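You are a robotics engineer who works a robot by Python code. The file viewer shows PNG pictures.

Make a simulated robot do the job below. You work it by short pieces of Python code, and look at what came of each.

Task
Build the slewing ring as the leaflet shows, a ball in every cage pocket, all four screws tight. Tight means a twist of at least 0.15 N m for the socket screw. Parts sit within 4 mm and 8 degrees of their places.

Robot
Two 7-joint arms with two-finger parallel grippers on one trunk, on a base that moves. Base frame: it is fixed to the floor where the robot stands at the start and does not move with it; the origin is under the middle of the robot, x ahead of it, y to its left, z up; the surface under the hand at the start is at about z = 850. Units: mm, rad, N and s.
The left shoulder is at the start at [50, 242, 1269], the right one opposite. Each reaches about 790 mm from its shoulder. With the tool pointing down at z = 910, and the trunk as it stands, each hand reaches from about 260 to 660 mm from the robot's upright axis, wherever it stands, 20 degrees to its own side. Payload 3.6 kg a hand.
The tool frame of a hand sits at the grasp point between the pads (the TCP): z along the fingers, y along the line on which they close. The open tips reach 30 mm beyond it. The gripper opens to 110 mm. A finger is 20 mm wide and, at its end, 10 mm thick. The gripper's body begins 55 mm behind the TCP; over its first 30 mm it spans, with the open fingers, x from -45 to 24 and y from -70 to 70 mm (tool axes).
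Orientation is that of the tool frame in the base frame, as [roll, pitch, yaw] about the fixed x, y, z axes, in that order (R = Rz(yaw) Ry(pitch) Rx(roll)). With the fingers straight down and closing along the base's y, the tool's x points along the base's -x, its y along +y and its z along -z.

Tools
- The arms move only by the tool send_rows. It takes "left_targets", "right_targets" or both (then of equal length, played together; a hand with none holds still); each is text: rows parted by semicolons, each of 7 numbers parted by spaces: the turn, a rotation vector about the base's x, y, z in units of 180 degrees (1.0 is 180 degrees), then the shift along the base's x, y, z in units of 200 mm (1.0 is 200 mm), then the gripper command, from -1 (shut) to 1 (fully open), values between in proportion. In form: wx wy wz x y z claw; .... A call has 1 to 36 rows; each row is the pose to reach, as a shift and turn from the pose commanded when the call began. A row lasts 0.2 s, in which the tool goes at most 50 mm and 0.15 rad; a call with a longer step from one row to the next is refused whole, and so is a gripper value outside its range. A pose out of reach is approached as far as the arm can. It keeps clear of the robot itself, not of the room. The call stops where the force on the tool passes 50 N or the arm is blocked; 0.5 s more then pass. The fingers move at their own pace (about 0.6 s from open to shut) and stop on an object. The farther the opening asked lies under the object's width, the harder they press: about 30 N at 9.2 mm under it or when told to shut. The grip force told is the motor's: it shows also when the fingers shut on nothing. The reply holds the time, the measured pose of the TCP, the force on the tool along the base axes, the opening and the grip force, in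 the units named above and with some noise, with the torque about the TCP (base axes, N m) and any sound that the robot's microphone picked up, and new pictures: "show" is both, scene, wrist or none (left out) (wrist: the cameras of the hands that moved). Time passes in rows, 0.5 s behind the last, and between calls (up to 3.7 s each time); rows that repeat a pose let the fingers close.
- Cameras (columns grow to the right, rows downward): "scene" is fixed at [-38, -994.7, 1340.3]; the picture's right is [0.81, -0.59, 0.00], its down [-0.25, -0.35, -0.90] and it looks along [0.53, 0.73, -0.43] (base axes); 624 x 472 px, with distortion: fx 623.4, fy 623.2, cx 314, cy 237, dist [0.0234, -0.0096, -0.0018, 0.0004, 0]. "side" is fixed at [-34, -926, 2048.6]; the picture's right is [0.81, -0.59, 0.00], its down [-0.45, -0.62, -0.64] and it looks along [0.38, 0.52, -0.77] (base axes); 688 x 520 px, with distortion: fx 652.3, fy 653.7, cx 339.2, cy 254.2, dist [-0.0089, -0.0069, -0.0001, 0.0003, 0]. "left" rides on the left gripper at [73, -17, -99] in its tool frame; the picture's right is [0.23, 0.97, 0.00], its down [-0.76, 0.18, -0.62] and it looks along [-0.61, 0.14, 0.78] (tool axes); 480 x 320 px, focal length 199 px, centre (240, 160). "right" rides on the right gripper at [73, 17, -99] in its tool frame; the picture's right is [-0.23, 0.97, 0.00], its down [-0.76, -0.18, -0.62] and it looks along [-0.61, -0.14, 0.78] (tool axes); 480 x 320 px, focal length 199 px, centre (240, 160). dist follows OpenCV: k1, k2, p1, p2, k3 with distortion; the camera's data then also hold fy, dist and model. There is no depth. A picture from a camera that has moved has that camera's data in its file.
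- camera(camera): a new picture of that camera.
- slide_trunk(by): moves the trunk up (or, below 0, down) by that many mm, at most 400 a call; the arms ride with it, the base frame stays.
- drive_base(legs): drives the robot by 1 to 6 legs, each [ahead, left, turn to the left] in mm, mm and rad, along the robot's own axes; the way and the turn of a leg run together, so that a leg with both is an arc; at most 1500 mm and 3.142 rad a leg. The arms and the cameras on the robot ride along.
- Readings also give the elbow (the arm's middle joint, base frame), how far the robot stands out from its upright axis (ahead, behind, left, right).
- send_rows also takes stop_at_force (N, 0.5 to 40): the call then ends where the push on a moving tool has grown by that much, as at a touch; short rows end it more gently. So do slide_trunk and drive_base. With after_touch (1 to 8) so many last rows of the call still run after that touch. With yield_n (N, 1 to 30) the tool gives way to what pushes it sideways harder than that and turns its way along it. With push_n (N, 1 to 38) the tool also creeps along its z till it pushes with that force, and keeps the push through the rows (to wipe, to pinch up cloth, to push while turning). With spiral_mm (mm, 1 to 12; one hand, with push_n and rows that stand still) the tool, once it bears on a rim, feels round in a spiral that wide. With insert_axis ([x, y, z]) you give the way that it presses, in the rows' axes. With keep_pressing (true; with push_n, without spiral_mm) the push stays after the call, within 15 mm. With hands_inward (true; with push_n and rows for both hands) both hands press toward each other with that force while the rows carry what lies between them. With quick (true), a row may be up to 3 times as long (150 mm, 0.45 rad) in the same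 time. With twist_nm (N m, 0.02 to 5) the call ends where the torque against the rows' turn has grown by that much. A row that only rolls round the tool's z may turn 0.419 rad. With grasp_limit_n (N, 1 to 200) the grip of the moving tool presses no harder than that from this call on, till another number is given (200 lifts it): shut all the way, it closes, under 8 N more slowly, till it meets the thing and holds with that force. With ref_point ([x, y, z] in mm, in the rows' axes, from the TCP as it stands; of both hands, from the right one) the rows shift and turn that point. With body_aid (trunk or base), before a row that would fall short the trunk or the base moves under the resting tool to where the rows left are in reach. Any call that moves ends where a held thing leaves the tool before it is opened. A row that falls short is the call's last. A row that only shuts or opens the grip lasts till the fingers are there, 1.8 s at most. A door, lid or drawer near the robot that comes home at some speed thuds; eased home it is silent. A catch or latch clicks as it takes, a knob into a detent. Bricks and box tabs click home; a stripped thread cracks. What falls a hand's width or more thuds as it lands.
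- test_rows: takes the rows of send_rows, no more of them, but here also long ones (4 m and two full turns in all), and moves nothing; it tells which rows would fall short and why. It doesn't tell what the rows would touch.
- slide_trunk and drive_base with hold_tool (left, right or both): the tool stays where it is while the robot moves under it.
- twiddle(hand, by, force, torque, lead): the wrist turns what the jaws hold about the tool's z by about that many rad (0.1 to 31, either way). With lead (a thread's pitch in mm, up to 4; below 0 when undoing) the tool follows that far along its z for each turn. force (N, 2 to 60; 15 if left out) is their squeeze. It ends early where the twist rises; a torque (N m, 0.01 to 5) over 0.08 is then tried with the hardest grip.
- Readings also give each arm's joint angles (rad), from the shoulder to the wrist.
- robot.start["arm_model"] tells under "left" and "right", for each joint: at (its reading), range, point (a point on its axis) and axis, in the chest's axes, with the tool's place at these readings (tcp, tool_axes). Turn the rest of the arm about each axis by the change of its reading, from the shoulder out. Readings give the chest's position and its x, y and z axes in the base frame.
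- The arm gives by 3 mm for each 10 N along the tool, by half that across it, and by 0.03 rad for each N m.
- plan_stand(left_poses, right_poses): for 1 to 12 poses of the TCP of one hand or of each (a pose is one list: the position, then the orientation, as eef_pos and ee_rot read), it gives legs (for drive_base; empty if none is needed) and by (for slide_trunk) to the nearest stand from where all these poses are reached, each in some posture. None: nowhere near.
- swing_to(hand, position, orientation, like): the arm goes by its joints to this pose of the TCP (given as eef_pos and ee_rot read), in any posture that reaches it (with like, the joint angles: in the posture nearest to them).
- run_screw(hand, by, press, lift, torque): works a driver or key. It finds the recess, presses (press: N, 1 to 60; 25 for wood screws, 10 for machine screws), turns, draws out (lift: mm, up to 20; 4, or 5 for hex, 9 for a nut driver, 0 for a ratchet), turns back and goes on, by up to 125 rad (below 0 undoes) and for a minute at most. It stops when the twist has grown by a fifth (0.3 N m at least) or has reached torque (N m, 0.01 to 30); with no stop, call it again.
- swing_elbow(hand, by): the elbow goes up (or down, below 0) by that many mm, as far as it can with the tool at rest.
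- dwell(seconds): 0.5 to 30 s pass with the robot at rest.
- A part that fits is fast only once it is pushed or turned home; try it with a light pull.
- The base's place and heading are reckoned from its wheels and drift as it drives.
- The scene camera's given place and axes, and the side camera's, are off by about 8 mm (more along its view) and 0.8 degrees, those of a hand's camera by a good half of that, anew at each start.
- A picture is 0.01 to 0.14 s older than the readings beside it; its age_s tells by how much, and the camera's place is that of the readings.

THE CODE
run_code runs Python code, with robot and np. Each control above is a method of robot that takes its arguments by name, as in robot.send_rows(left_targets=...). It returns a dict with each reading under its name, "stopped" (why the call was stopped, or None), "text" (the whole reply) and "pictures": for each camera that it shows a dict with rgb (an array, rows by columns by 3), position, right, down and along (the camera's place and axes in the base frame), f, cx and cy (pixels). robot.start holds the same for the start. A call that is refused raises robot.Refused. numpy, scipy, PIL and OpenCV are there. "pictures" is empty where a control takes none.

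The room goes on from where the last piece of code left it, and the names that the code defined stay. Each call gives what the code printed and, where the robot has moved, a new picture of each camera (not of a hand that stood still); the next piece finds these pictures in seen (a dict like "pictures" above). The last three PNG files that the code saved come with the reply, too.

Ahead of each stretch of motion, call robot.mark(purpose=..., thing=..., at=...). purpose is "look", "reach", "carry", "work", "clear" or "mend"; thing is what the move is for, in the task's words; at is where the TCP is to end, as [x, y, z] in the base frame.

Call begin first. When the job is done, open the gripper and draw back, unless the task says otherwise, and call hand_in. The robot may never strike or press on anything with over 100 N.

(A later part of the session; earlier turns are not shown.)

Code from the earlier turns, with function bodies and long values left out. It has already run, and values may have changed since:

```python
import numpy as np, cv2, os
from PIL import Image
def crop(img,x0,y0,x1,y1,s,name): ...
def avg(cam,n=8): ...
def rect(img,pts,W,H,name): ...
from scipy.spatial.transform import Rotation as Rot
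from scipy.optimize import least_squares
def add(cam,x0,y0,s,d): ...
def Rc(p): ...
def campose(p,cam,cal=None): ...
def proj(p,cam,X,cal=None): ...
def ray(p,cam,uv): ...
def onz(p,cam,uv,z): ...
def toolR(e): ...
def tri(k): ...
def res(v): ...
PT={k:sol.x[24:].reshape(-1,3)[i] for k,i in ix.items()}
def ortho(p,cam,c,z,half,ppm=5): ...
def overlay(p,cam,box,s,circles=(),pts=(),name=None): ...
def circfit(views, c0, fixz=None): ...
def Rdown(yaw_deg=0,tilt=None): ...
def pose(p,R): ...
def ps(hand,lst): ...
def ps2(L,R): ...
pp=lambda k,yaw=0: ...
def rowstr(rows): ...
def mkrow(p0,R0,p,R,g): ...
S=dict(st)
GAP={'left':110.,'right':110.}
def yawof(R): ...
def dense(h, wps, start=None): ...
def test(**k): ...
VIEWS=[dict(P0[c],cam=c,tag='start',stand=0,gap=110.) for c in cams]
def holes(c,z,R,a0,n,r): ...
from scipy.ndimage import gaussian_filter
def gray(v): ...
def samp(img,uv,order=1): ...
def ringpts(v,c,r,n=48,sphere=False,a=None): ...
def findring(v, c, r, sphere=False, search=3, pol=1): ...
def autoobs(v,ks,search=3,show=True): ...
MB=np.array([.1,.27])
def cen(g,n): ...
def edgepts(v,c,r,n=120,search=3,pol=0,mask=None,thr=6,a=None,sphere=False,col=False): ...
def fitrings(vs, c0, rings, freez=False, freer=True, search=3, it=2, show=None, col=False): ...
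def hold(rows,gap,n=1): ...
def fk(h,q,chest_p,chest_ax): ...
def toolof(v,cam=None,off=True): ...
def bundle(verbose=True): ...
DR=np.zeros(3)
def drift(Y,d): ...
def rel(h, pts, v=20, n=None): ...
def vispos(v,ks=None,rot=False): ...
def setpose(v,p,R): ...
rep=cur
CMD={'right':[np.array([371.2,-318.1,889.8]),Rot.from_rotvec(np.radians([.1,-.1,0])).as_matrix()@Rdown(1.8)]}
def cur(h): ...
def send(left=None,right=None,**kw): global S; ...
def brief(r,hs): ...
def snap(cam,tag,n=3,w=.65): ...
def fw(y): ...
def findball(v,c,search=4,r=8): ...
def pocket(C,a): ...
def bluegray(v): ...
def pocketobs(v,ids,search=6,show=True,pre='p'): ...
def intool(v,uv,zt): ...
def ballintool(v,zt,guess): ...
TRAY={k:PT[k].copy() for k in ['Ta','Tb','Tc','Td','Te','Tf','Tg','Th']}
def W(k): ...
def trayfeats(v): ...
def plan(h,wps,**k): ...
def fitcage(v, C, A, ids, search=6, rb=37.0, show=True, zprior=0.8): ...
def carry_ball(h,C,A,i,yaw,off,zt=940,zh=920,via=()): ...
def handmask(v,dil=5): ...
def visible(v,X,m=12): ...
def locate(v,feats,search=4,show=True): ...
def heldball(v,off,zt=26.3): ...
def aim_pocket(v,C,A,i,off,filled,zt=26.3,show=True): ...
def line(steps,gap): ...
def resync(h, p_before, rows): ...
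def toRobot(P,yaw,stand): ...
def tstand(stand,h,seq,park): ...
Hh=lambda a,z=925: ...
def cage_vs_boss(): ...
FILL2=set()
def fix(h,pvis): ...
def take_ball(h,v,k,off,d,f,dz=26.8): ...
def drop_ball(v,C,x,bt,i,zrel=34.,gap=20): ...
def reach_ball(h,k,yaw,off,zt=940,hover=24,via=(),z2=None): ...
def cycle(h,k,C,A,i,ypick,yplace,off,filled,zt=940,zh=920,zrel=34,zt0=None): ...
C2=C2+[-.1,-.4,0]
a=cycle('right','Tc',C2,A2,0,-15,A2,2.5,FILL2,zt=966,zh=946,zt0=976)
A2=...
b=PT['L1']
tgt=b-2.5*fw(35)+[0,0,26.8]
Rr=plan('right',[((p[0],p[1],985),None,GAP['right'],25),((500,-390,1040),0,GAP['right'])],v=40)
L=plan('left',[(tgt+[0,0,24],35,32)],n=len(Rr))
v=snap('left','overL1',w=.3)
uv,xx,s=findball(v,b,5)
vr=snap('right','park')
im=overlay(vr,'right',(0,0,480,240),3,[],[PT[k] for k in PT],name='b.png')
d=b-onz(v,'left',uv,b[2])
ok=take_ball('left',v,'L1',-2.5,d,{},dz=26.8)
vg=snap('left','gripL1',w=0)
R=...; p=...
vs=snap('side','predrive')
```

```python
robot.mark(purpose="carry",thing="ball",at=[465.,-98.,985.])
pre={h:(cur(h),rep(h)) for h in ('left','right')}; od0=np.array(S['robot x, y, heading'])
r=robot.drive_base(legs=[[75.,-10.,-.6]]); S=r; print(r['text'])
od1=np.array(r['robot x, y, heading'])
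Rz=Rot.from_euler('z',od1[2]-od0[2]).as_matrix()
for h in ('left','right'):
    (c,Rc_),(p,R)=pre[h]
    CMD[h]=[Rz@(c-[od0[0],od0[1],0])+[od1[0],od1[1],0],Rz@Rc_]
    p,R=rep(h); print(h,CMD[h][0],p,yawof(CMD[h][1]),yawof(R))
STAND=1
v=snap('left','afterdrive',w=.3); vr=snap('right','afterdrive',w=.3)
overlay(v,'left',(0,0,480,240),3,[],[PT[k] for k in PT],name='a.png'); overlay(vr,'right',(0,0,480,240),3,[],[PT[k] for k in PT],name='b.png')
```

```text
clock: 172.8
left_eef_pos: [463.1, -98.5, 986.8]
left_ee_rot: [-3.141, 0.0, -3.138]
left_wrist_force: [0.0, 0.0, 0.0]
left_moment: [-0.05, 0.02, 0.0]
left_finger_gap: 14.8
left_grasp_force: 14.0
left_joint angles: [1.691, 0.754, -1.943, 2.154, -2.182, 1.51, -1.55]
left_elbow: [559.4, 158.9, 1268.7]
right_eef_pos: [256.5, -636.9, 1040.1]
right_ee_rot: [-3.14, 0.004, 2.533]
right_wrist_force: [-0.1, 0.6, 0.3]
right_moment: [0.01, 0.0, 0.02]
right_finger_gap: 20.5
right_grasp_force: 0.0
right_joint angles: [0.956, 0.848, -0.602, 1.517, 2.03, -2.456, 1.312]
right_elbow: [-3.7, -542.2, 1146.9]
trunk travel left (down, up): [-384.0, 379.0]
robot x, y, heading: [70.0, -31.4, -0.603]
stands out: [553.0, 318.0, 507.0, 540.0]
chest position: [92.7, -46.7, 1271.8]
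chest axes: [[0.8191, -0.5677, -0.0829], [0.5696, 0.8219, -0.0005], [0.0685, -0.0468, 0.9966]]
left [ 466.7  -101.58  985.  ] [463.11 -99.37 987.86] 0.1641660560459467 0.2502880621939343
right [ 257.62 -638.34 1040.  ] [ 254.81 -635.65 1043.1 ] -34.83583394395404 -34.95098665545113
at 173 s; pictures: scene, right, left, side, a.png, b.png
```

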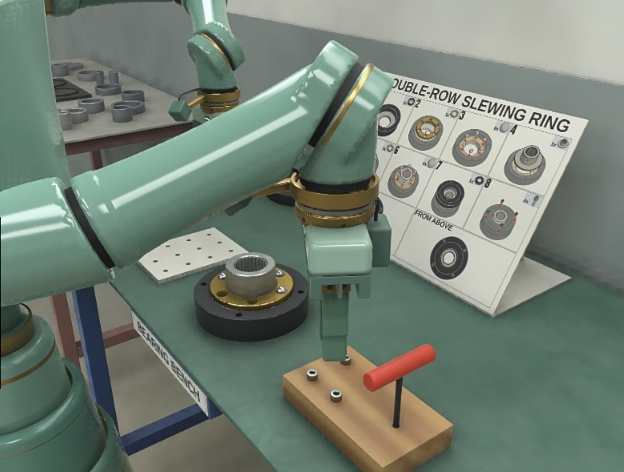

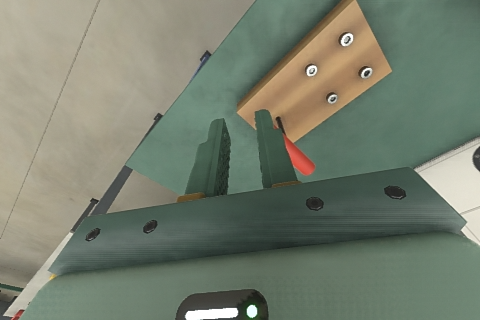

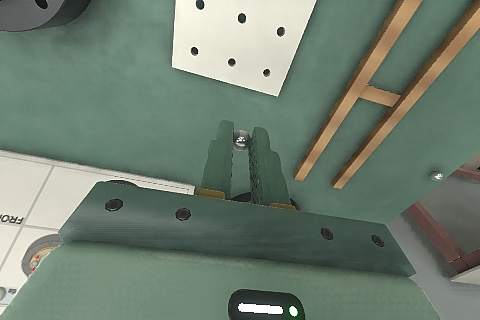

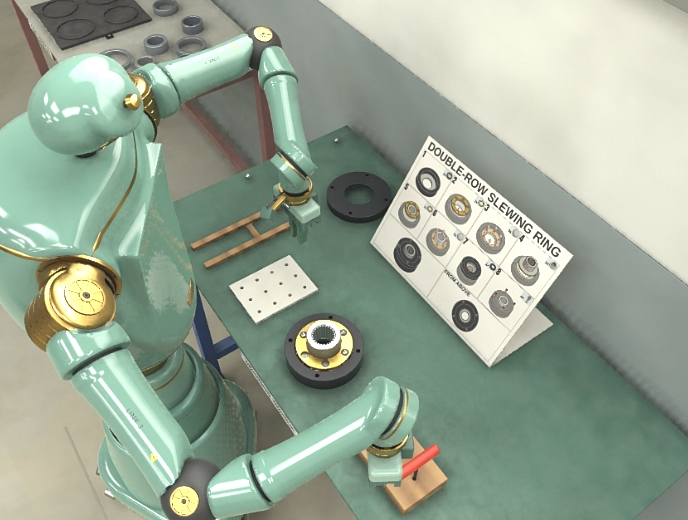

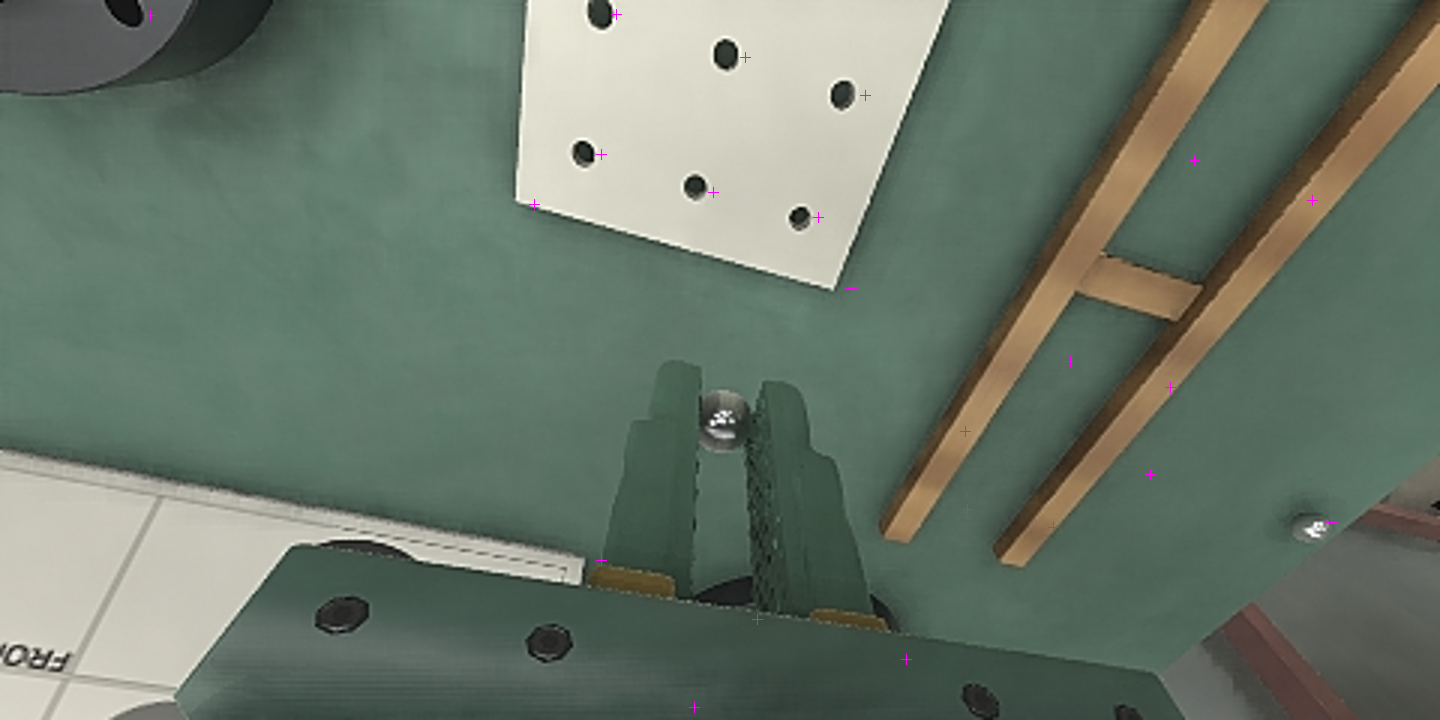

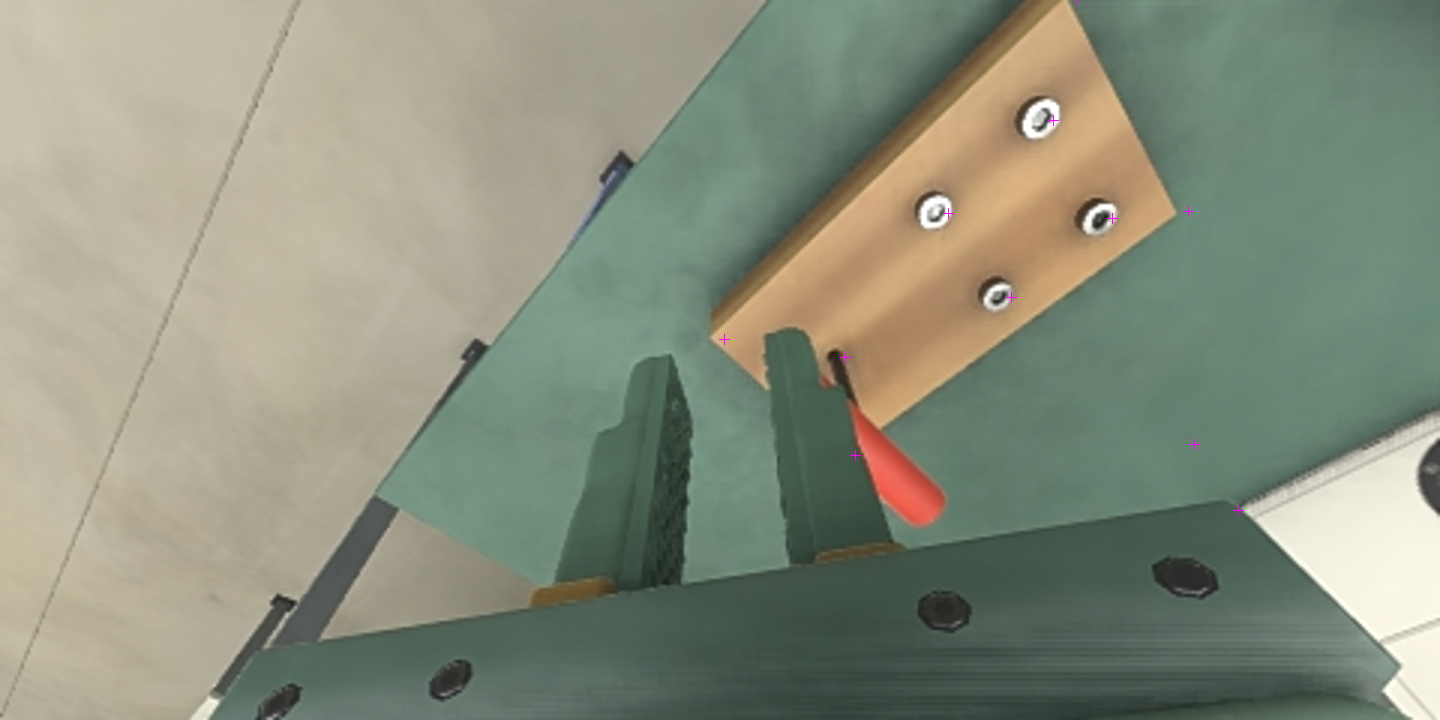

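```python
def drift_fit(items,x0):
    def res(x): return np.concatenate([((proj(v,v['cam'],drift(np.array(X),x[:3])+[0,0,x[3]])-np.array(U))/.4).ravel() for v,X,U in items]+[[x[3]/1.5]])
    s=least_squares(res,x0,loss='soft_l1'); print('DR',s.x[:2],np.degrees(s.x[2]),'dz',s.x[3],'res',np.round(s.fun*.4,1)); return s.x
for w in (v,vr): setpose(w,*w['rep'])
HOLE={'e'+k:PT[k]-[0,0,7.2] for k in TRAY}; HOLE.update({k:PT[k] for k in ('th1','th2','th3','th4')})
man={'eTh':(600,12),'eTe':(726,54),'eTc':(843,94),'th3':(584,153),'eTf':(695,187),'th2':(800,218)}
X=[HOLE[k] for k in man]+[PT['tc3'],PT['tc2'],PT['L2']]; U=[np.array(u)/3+MB for u in list(man.values())+[(516,201),(834,290),(1311,527)]]
Xr=[PT[k] for k in ('s1','s2','s3','s4','k2','k4')]; Ur=[np.array(u)/3+MB for u in [(1041,119),(1100,218),(936,211),(997,296),(1176,213),(711,338)]]
x=drift_fit([(v,X,U),(vr,Xr,Ur)],np.zeros(4)); drift_fit([(v,X,U)],np.zeros(4)); drift_fit([(vr,Xr,Ur)],np.zeros(4))
DR[:]=x[:3]
print(rep('left')[0],rep('right')[0],v['rep'][0],vr['rep'][0])
```

```text
DR [-0.2  -4.54] -0.7070252724046708 dz 1.792802001598032 res [ 0.5 -0.1  0.5  0.4  0.6  0.2 -0.1 -0.1  0.6  0.2  0.7  0.1  0.2  0.1  0.5  0.   0.2  0.3 -1.2  0.5 -1.   0.4 -0.9  0.4 -0.4  0.3 -1.2  0.2 -0.7 -0.5  0.5]
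DR [-0.05 -5.02] -0.6420516165110238 dz 1.2232808923130285 res [ 0.  -0.  -0.1  0.3  0.   0.  -0.4 -0.2  0.2  0.1  0.2 -0.1 -0.   0.1  0.1 -0.2 -0.1 -0.1  0.3]
DR [-0.41 -3.54] -0.6225171977820949 dz 2.115680848247525 res [-0.2  0.1 -0.   0.  -0.   0.2  0.5  0.1 -0.1 -0.2  0.  -0.6  0.6]
[463.11 -99.37 987.86] [ 254.81 -635.65 1043.1 ] [463.11 -99.37 987.86] [ 254.81 -635.65 1043.1 ]
at 173 s; pictures: none, as the robot has not moved
```

```python
DR[:]=[-.1,-4.7,np.radians(-.66)]; DZ=1.5
def Wp(X): return drift(X,DR)+[0,0,DZ]
def W(k): return Wp(PT[k])
for h in ('left','right'): CMD[h]=[rep(h)[0],CMD[h][1]]
vs=snap('side','postdrive')
overlay(vs,'side',(275,300,375,400),9,holes(C2,C2[2],48,A2,6,8.4),name='a.png')
C2w=Wp(C2); A2w=A2-.66
def carry_ball(h,C,A,i,yaw,off,zt=940,zh=920,via=(),lift=True):
    t2=pocket(C,A+60*i)+off*fw(yaw)+[0,0,34]
    robot.mark(purpose="carry",thing="ball",at=[float(a) for a in t2])
    p,R=cur(h)
    rows=plan(h,([((p[0],p[1],min(zt,p[2]+70)),None,10,30)] if lift else [])+[*via,((t2[0],t2[1],zt),yaw,10,18),((t2[0],t2[1],zh),yaw,10)],v=42)
    t=test(**{h:rows})
    if t!='every row is in reach': print(t); return None
    send(**{h:rows}); return snap(h,'overP%d'%i,w=.3)
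v=carry_ball('left',C2w,A2w,3,A2w,-2.,zt=980,zh=947,lift=False)
if v is not None:
    x,bt,good=aim_pocket(v,C2w,A2w,3,-2.,FILL2)
    overlay(v,'left',(130,20,370,200),4,holes(C2w-x[:3]+[x[4],x[5],0],C2w[2]-x[2],48,x[3],6,8.4),name='b.png')
```

```text
left t=175.0 cmd [ 320.21 -319.72  947.  ] yaw -2.5 | rep-cmd [-1.46 -0.28 -1.07] [-0.12 -0.    0.08] gap 14.8 grip 12.8 F [0.4, -0.6, -0.2] M [0.0, 0.0, 0.02] q [1.52, -0.101, -1.861, 1.473, -2.129, 1.527, -1.417]
h1 [-0.   0.7  1. ] 7.5 | h3 [-0.1  0.5  1. ] 6.6 | h4 [0.1 0.8 1. ] 8.1 | p 4 [0.1 0.4 1. ] 8.7 | 
  shift [-0.59 -0.1  -0.19] angle -2.75 cage off [-0.06 -0.06] res [0.07 0.11 0.07 0.04] ball [ 1.76  0.27 26.3 ] [ 1.49 -4.06  1.  ] 4.8
  held [-2.2 -0.1 26.3] 8.6
at 175 s; pictures: scene, left, side, a.png, b.png
```

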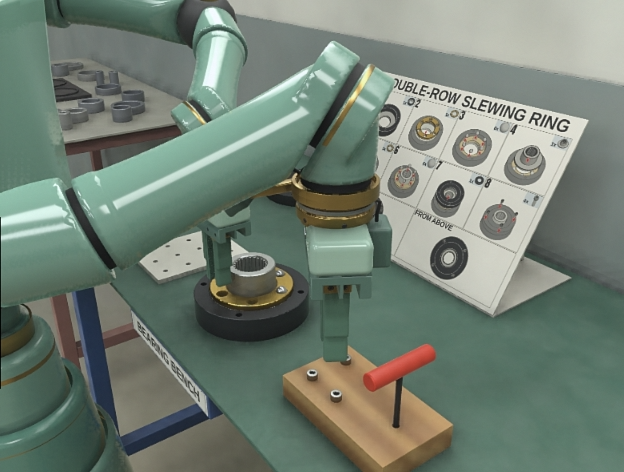

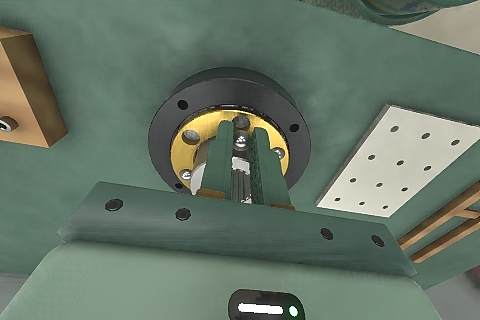

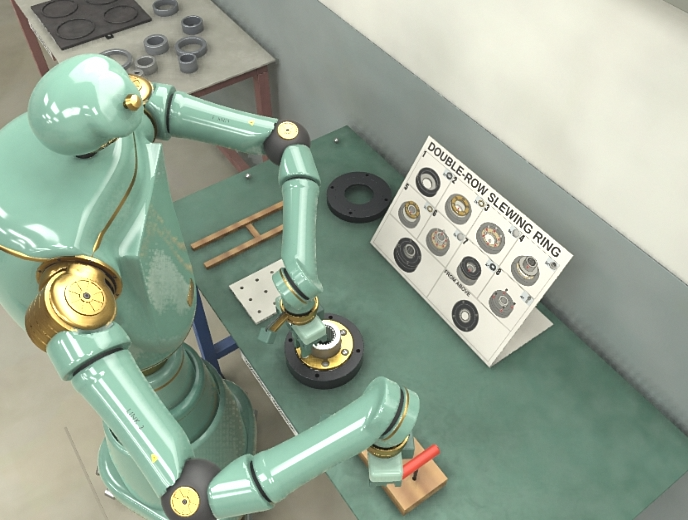

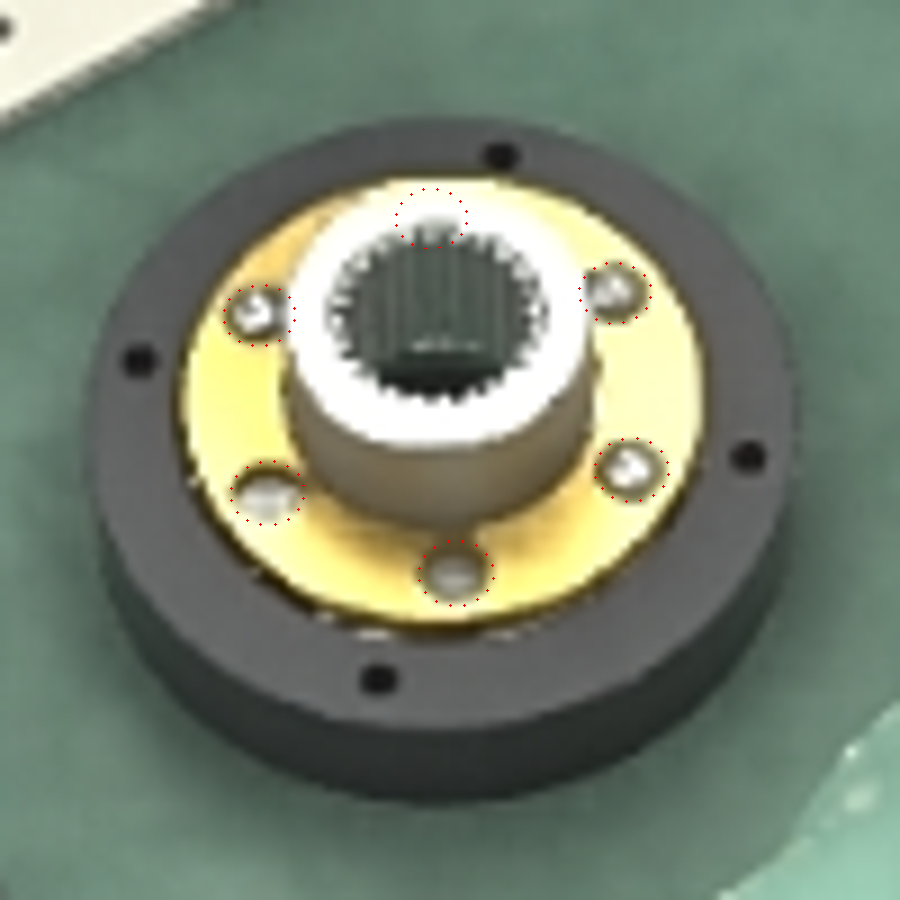

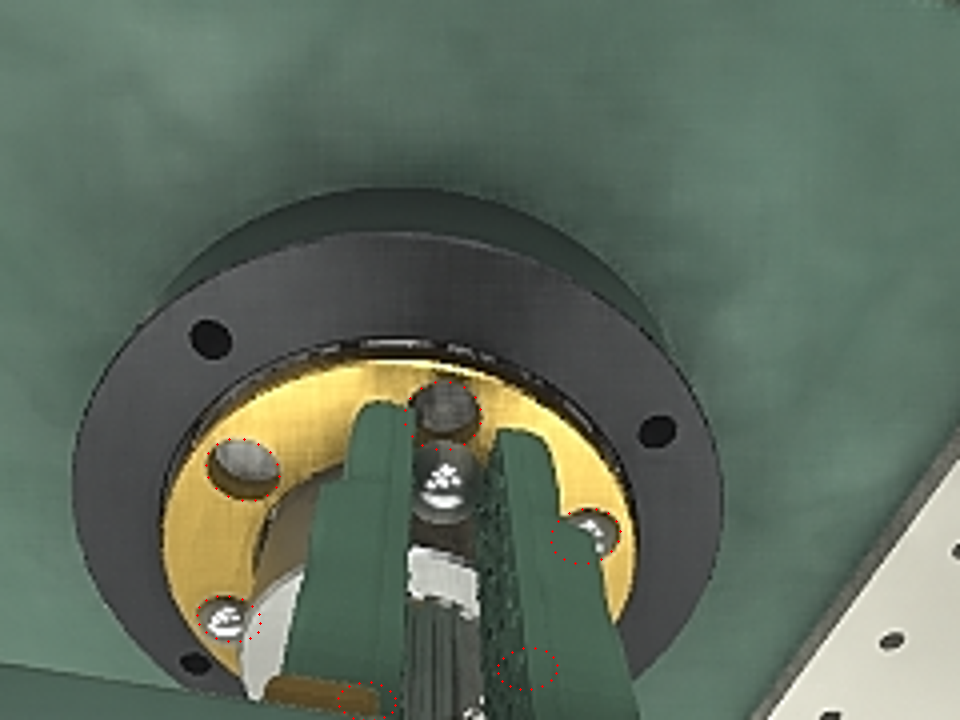

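```python
A2w=x[3]; drop_ball(v,C2w,x,bt,3,34); FILL2.add(3)
v=snap('left','rel',w=0); crop(v['rgb'],130,20,370,200,4,'a.png')
v=reach_ball('left','L2',35,2.5,zt=975,z2=955)
if v is not None:
    b=W('L2'); uv,xx,s=findball(v,b,6); d=b-onz(v,'left',uv,b[2]); print(xx,s,d)
    overlay(v,'left',(120,40,360,200),4,[],[b,b-d],name='b.png')
```

```text
lower by [  0.64   0.29 -21.03]
left t=176.4 cmd [ 319.96 -319.59  925.46] yaw -2.5 | rep-cmd [ 0.64  0.97 -1.08] [-0.07 -0.03  0.08] gap 19.5 grip 0.0 F [-0.6, -0.1, -0.3] M [-0.01, -0.01, 0.02] q [1.471, -0.101, -1.871, 1.443, -2.164, 1.511, -1.424]
left t=180.8 cmd [527.51 239.85 908.37] yaw 35.0 | rep-cmd [-0.23  0.88  0.75] [0.18 0.36 0.26] gap 31.6 grip 0.1 F [0.2, -0.5, 0.0] M [-0.01, 0.02, 0.0] q [1.656, 1.84, -2.206, 2.11, -2.265, 1.227, -1.892]
[ 1.17 -1.41  0.97] 4.416731357574463 [1.59 0.31 0.  ]
at 181 s; pictures: scene, left, side, a.png, b.png
```

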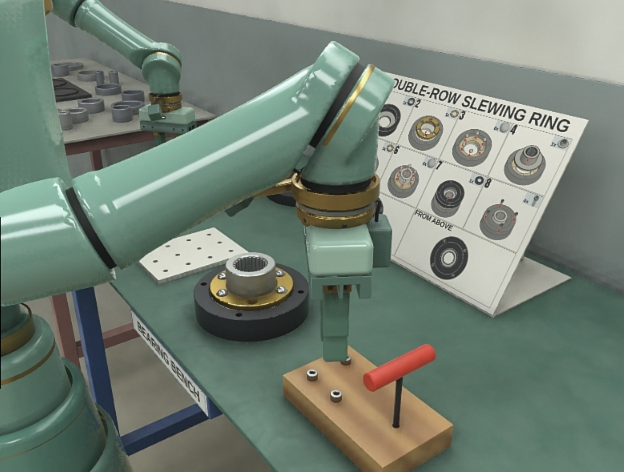

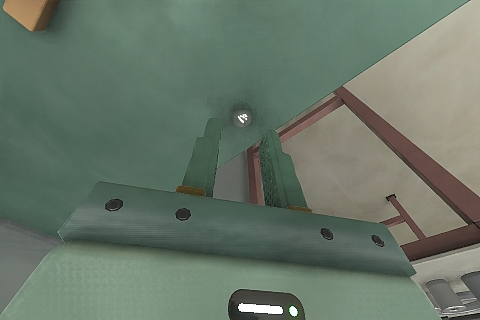

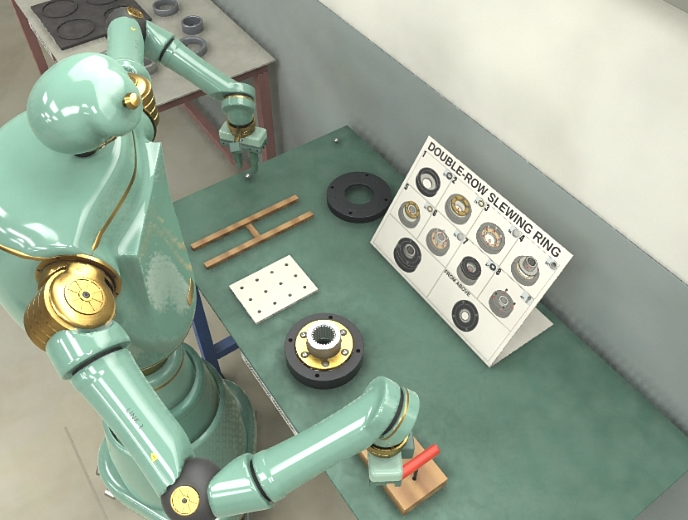

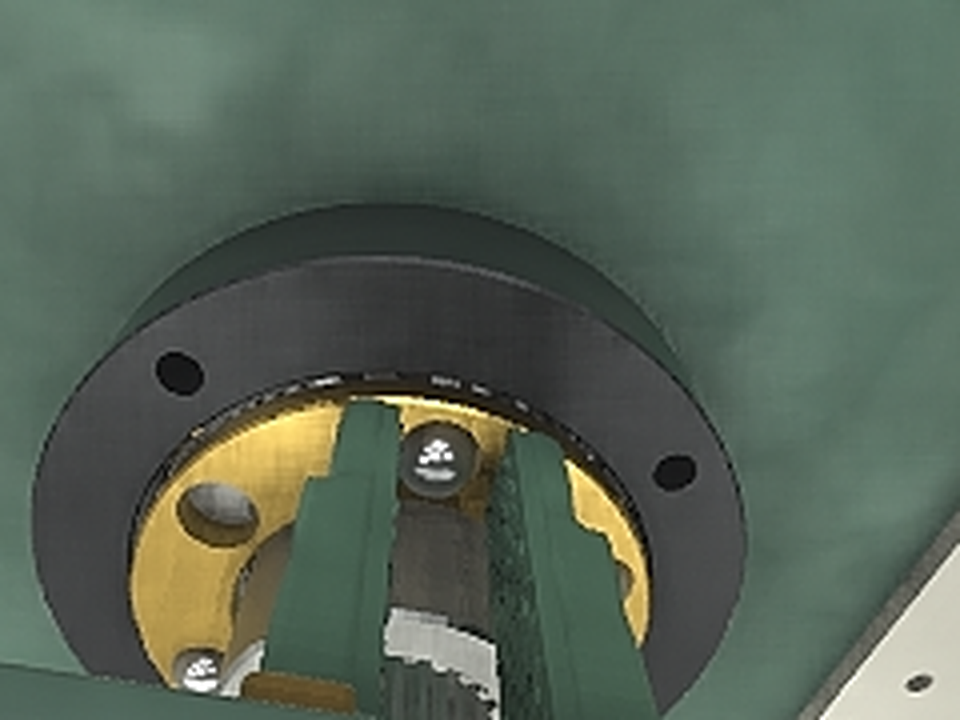

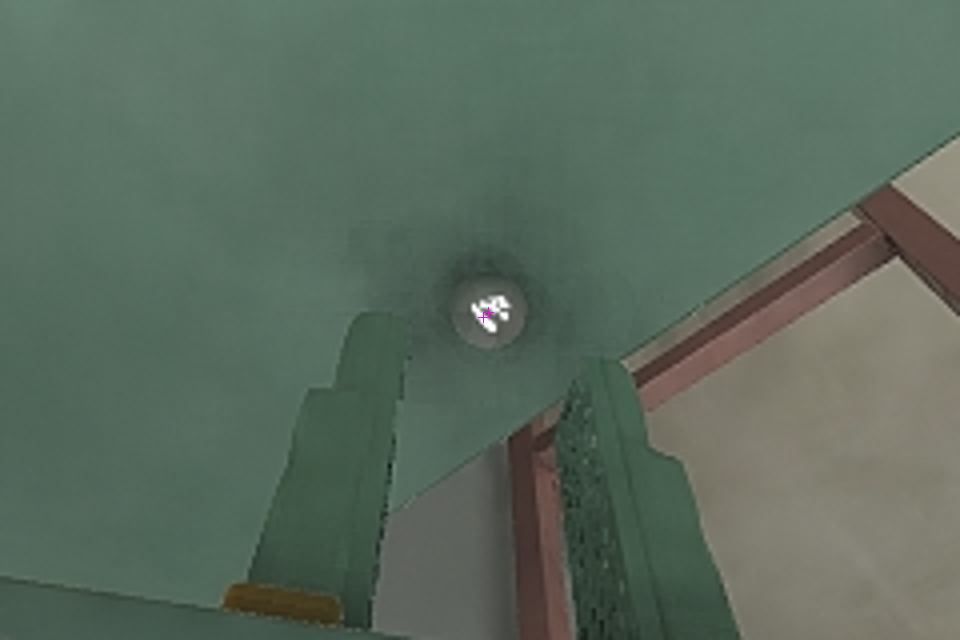

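```python
KG=.8; ok=take_ball('left',v,'L2',2.5,d,{},dz=26.5); KG=.55
if ok:
    CMD['left'][0]-=d*.6
    v=carry_ball('left',C2w,A2w,1,A2w+60,2.5,zt=968,zh=947)
    if v is not None:
        x,bt,good=aim_pocket(v,C2w,A2w,1,2.5,FILL2); print(good)
        overlay(v,'left',(100,0,380,200),4,holes(C2w-x[:3]+[x[4],x[5],0],C2w[2]-x[2],48,x[3],6,8.4),name='b.png')
```

```text
take L2 [525.46 238.42 857.57] shift [ -1.14  -0.74 -24.72]
left t=182.5 cmd [527.51 239.85 884.07] yaw 35.0 | rep-cmd [-1.72  1.32 -0.15] [-0.12  0.03  0.32] gap 14.6 grip 16.2 F [-1.0, 0.4, 1.2] M [0.0, -0.02, 0.0] q [1.538, 1.761, -2.208, 2.061, -2.248, 1.065, -1.778]
left t=186.4 cmd [ 397.48 -279.46  947.  ] yaw 57.3 | rep-cmd [ 0.16 -1.1  -1.74] [-0.11  0.13 -0.03] gap 14.6 grip 16.6 F [-0.2, 0.6, -0.2] M [-0.01, -0.01, 0.01] q [1.417, 0.152, -1.717, 1.562, -2.307, 1.663, -0.592]
h1 [0.3 0.2 1. ] 6.1 | p 1 [1.5 0.6 1. ] 2.6 | 
  shift [ 0.23 -0.28 -0.04] angle -2.75 cage off [0. 0.] res [0.01] ball [ 3.15  0.6  26.3 ] [ 0.98 -0.57  0.96] 5.0
  held [ 3.1 -0.1 26.3] 8.7
True
at 186 s; pictures: scene, left, side, b.png
```

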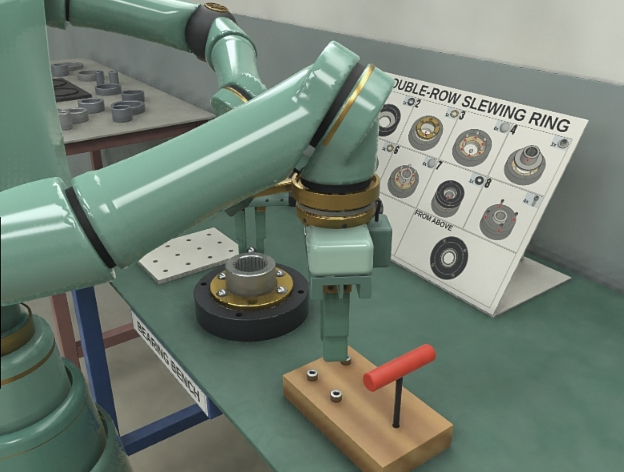

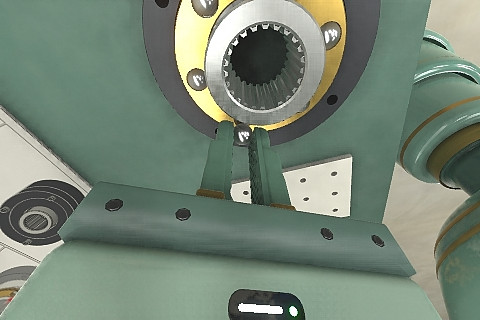

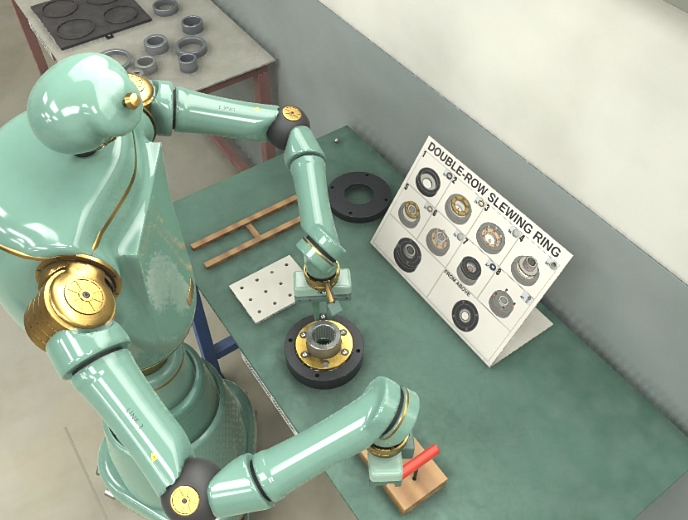

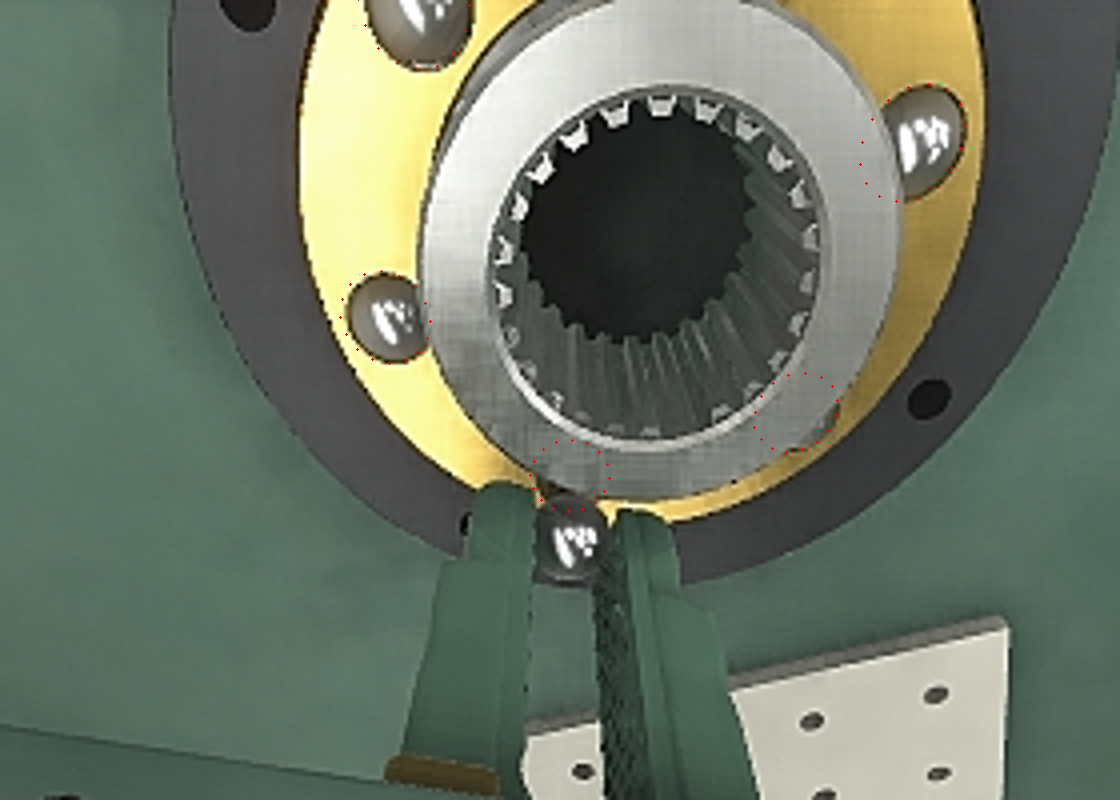

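```python
drop_ball(v,C2w,x,bt,1,34); FILL2.add(1)
v=snap('left','rel',w=0); crop(v['rgb'],130,20,370,200,4,'a.png')
def dado(v,cols,lo,hi):
    out=[]; g=gaussian_filter(gray(v),1)
    for c,l,h_ in zip(cols,lo,hi):
        dd=g[l:h_-1,c]-g[l+1:h_,c]; j=dd.argmax(); out.append((c+.5,l+j+1))
    return out
A=dado(VIEWS[0],[370,420,480,540,600],[15,20,30,40,50],[60,65,75,85,95]); B=dado(VIEWS[1],[340,400,500,600,670],[0,40,110,180,230],[60,110,180,250,300]); print(A,B)
def res(x):
    r=[]
    for v,U in ((VIEWS[0],A),(VIEWS[1],B)):
        for uv in U:
            P=onz(v,v['cam'],uv,x[2]); r.append(P[0]-(x[0]+x[1]*P[1]))
    return r
s=least_squares(res,[880,0,1100],loss='soft_l1'); print(s.x,s.fun)
crop(VIEWS[1]['rgb'],280,90,440,220,6,'b.png')
for uv in [(688,455),(640,400),(600,358),(385,158)]: print(onz(VIEWS[1],'side',uv,847.5))
```

```text
lower by [  0.14   1.09 -20.85]
left t=187.6 cmd [ 397.81 -278.96  925.46] yaw 57.3 | rep-cmd [ 1.33 -1.   -0.05] [-0.06  0.18 -0.02] gap 20.2 grip 0.0 F [0.1, -0.3, -0.3] M [0.0, -0.03, -0.02] q [1.382, 0.148, -1.735, 1.536, -2.323, 1.628, -0.59]
[(370.5, np.int64(39)), (420.5, np.int64(48)), (480.5, np.int64(59)), (540.5, np.int64(69)), (600.5, np.int64(81))] [(340.5, np.int64(17)), (400.5, np.int64(63)), (500.5, np.int64(140)), (600.5, np.int64(217)), (670.5, np.int64(271))]
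[ 879.1     0.03 1147.63] [-1.02  0.64  0.1   5.93 -2.47  0.02  0.13 -0.17 -0.05  0.08]
[ 803.39 -909.11  847.5 ]
[ 824.86 -781.29  847.5 ]
[ 837.38 -669.08  847.5 ]
[864.72  92.7  847.5 ]
at 188 s; pictures: scene, left, side, a.png, b.png
```

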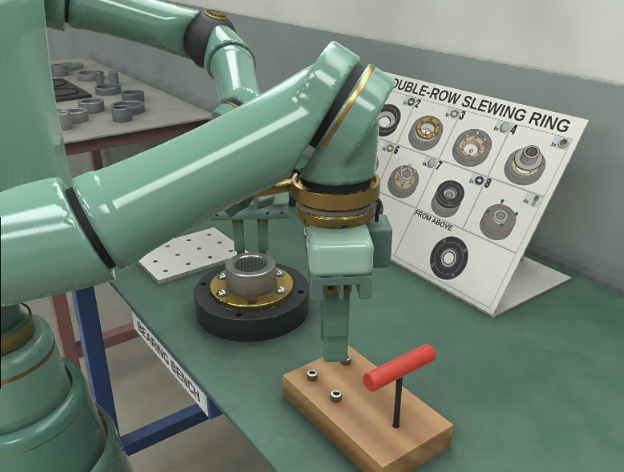

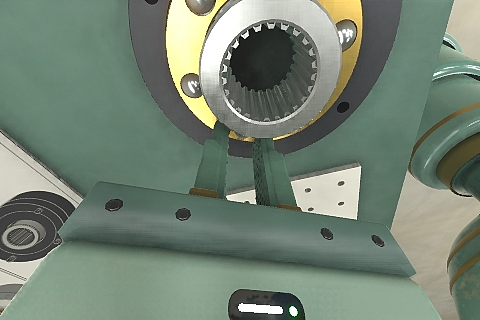

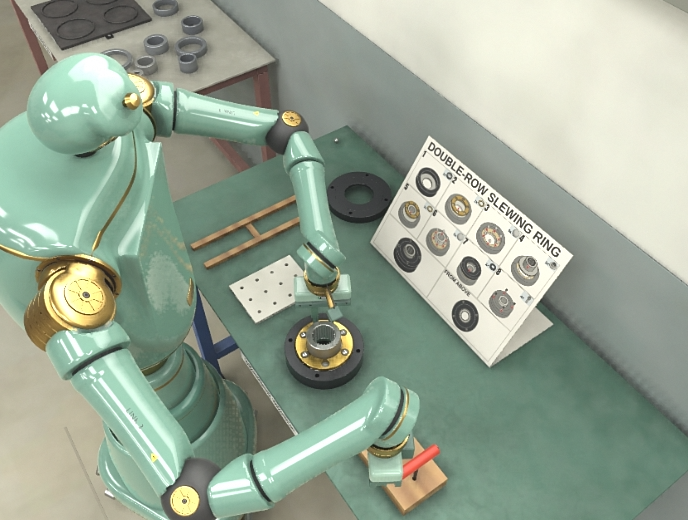

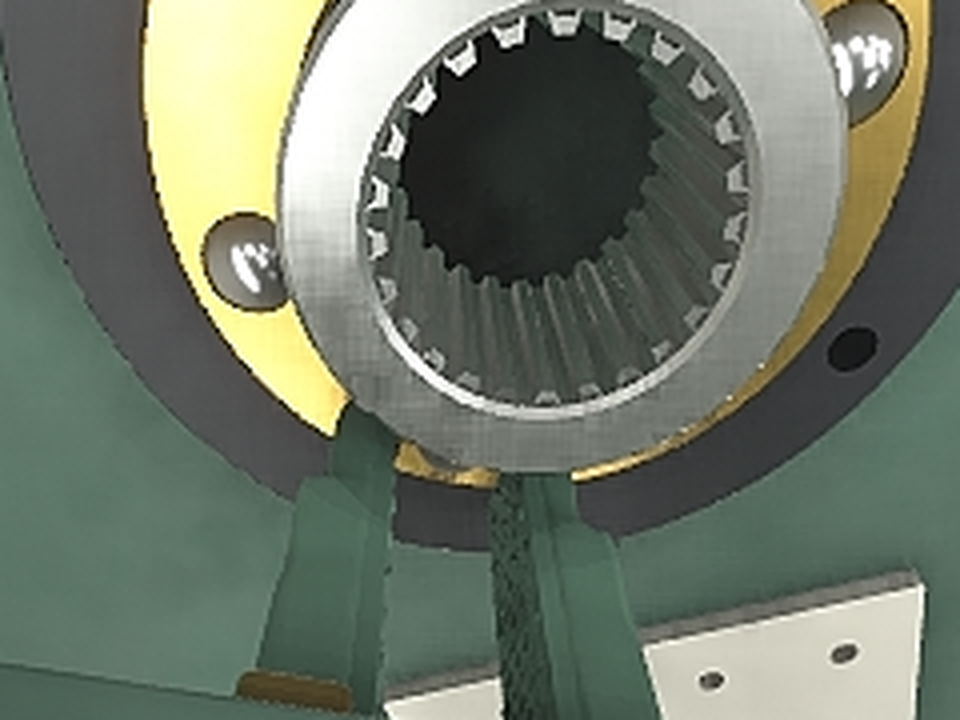

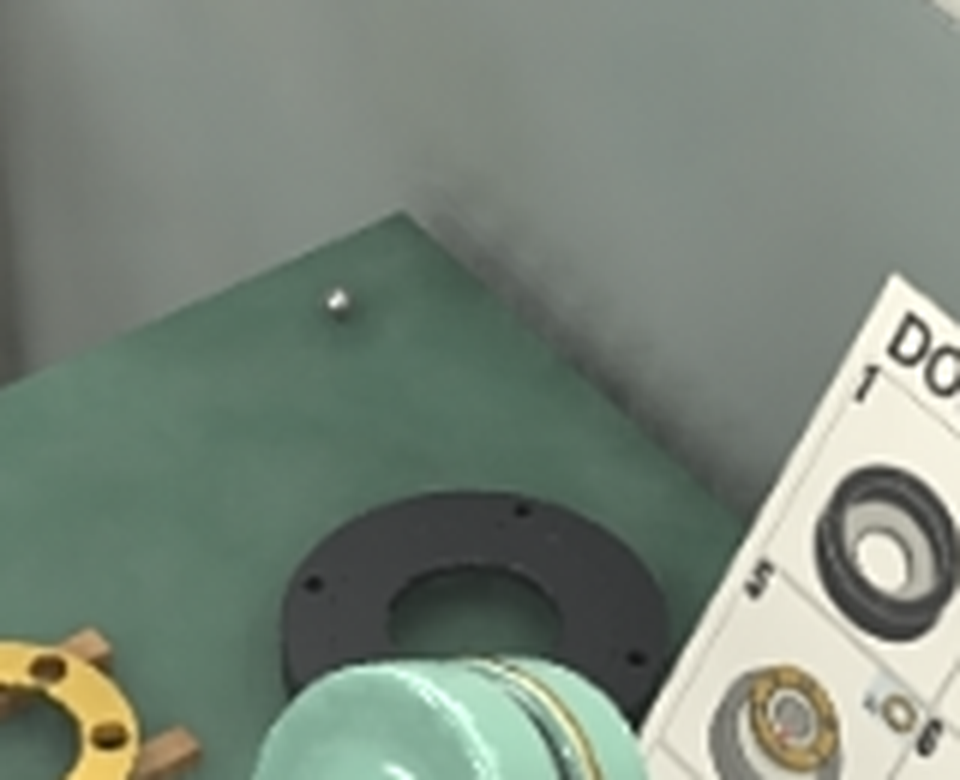

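```python
b=W('L3'); print(b); p,R=cur('left')
def l3rows(yw):
    tgt=b-2.5*fw(yw)+[0,0,26.5]
    return plan('left',[((p[0],p[1],960),None,GAP['left'],18),((560,10,965),50,None,80),((tgt[0],tgt[1],950),yw,32,30),(tgt+[0,0,24],yw,32)],v=42),tgt
ok={}
for yw in (20,30,40,50):
    rows,tgt=l3rows(yw); rr=rows+[mkrow(p,R,tgt,Rdown(yw),-.5)]; t=test(left=rr); print(yw,len(rows),t[:200]); ok[yw]=t=='every row is in reach'
```

```text
[799.57 214.03 857.57]
20 19 every row is in reach
30 19 every row is in reach
40 19 every row is in reach
50 19 every row is in reach
at 188 s; pictures: scene, side
```

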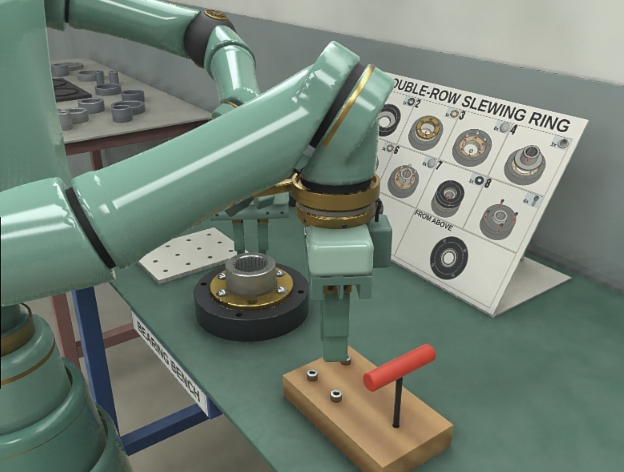

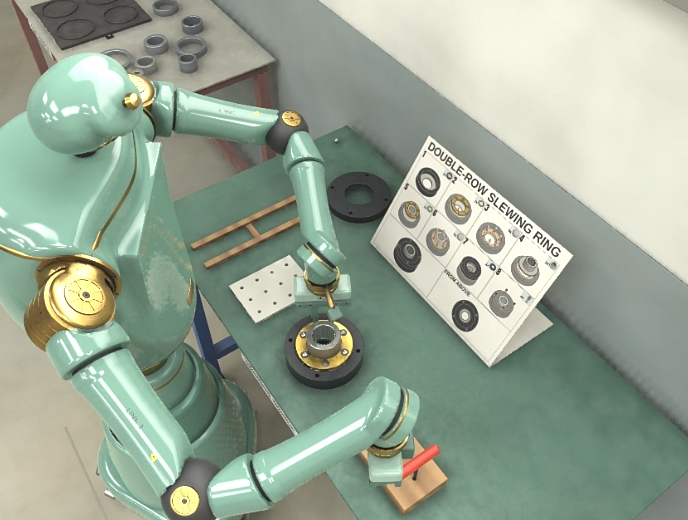

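```python
rows,tgt=l3rows(30)
robot.mark(purpose="reach",thing="ball",at=[float(a) for a in tgt])
send(left=rows); v=snap('left','overL3',w=.3)
uv,xx,s=findball(v,b,8); d=b-onz(v,'left',uv,b[2]); print(xx,s,d)
overlay(v,'left',(0,0,480,240),3,[],[b,b-d]+[W('c%d'%i) for i in range(1,5)]+[W('tab1')],name='b.png')
```

```text
left t=192.0 cmd [797.41 212.78 908.07] yaw 30.0 | rep-cmd [-0.32  2.44  0.54] [-0.06 -0.01 -0.04] gap 31.6 grip 0.1 F [-0.3, 0.4, 0.0] M [0.0, -0.02, -0.02] q [1.347, 1.035, -1.78, 0.709, -1.684, 1.356, -2.766]
[ 0.49 -0.2   0.95] 4.620452880859375 [ 0.42 -0.18  0.  ]
at 192 s; pictures: scene, left, side, b.png
```

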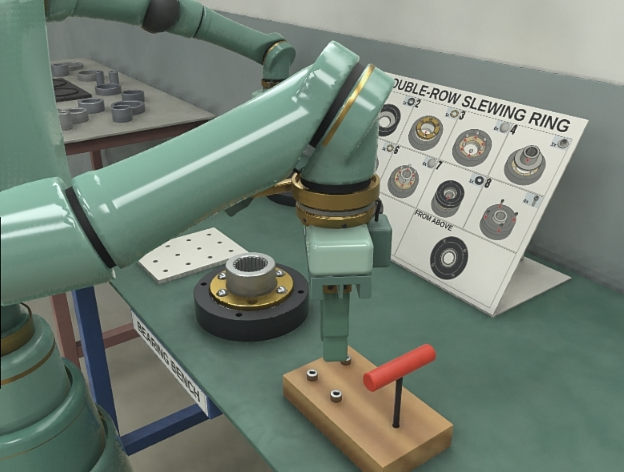

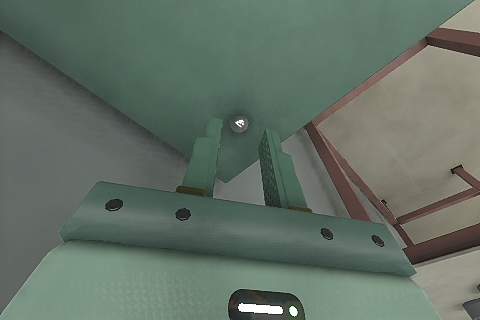

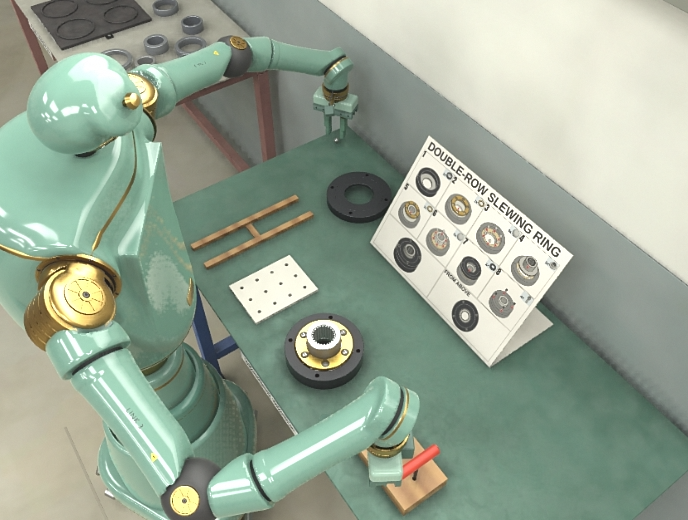

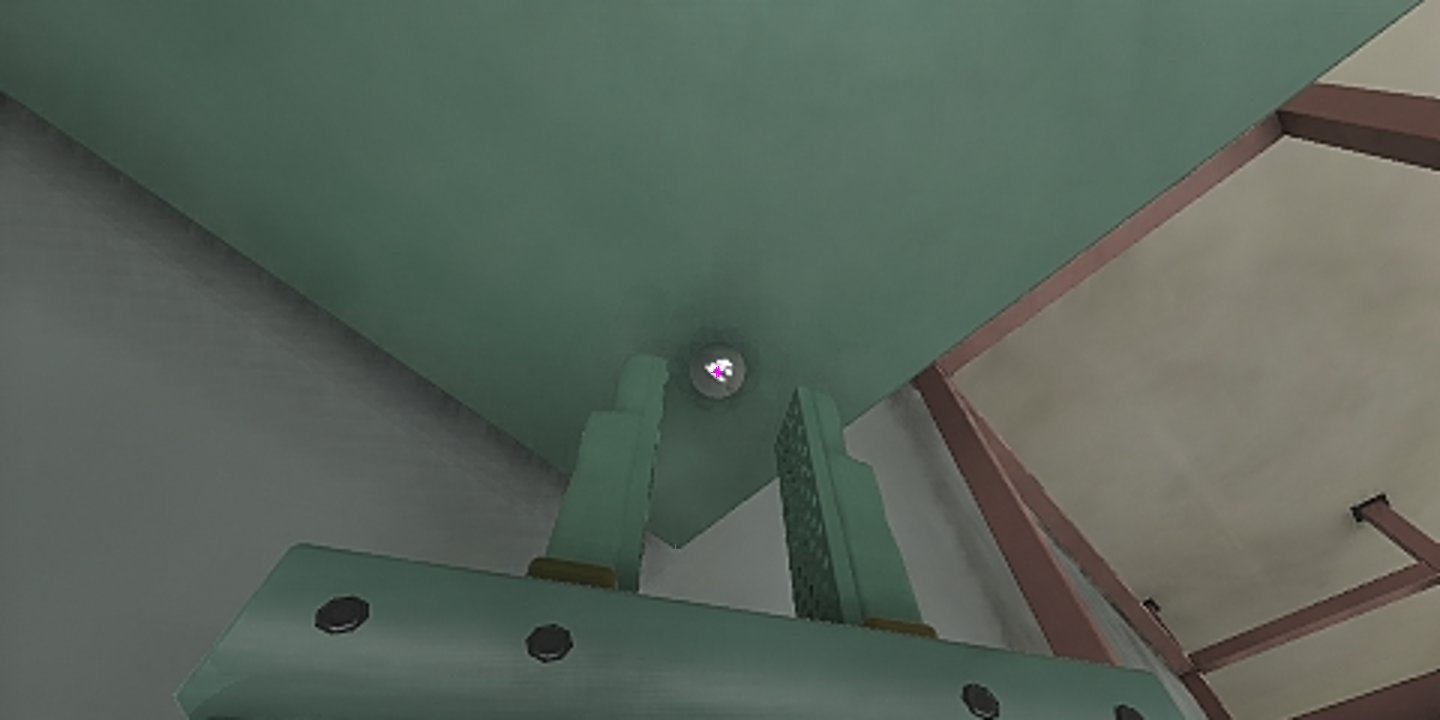

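```python
KG=.7; ok=take_ball('left',v,'L3',-2.5,d,{},dz=26.5); KG=.55
if ok:
    v=carry_ball('left',C2w,A2w,4,A2w+60,-2.5,zt=980,zh=947,via=[((560,10,975),48,10,80)])
    if v is not None:
        x,bt,good=aim_pocket(v,C2w,A2w,4,-2.5,FILL2); print(good)
        overlay(v,'left',(100,20,380,220),4,holes(C2w-x[:3]+[x[4],x[5],0],C2w[2]-x[2],48,x[3],6,8.4),name='b.png')
```

```text
take L3 [799.57 214.03 857.57] shift [ -0.14  -1.07 -24.27]
left t=194.3 cmd [797.41 212.78 884.07] yaw 30.0 | rep-cmd [ 0.77 -2.07 -0.67] [-0.04  0.12 -0.08] gap 14.5 grip 16.6 F [0.0, -0.9, 0.6] M [-0.03, 0.01, 0.04] q [1.272, 0.955, -1.754, 0.571, -1.63, 1.328, -2.822]
left t=199.9 cmd [ 342.85 -364.41  947.  ] yaw 57.3 | rep-cmd [ 0.98  0.66 -1.58] [ 0.18 -0.1   0.22] gap 14.5 grip 16.6 F [-0.4, -0.6, -0.4] M [-0.03, 0.0, 0.01] q [1.44, -0.183, -1.738, 1.194, -2.22, 1.651, -0.621]
h3 [ 0.8 -1.3  1. ] 7.9 | h4 [ 0.2 -0.8  1. ] 6.5 | p 4 [ 0.9 -1.3  1. ] 5.2 | 
  shift [0.45 0.18 1.44] angle -3.14 cage off [-0.13 -0.14] res [0.22 0.26 0.1 ] ball [ 1.72  1.74 26.3 ] [ 3.54 -4.17  1.02] 4.1
  held [-1.5 -0.1 26.3] 8.3
True
at 200 s; pictures: scene, left, side, b.png
```

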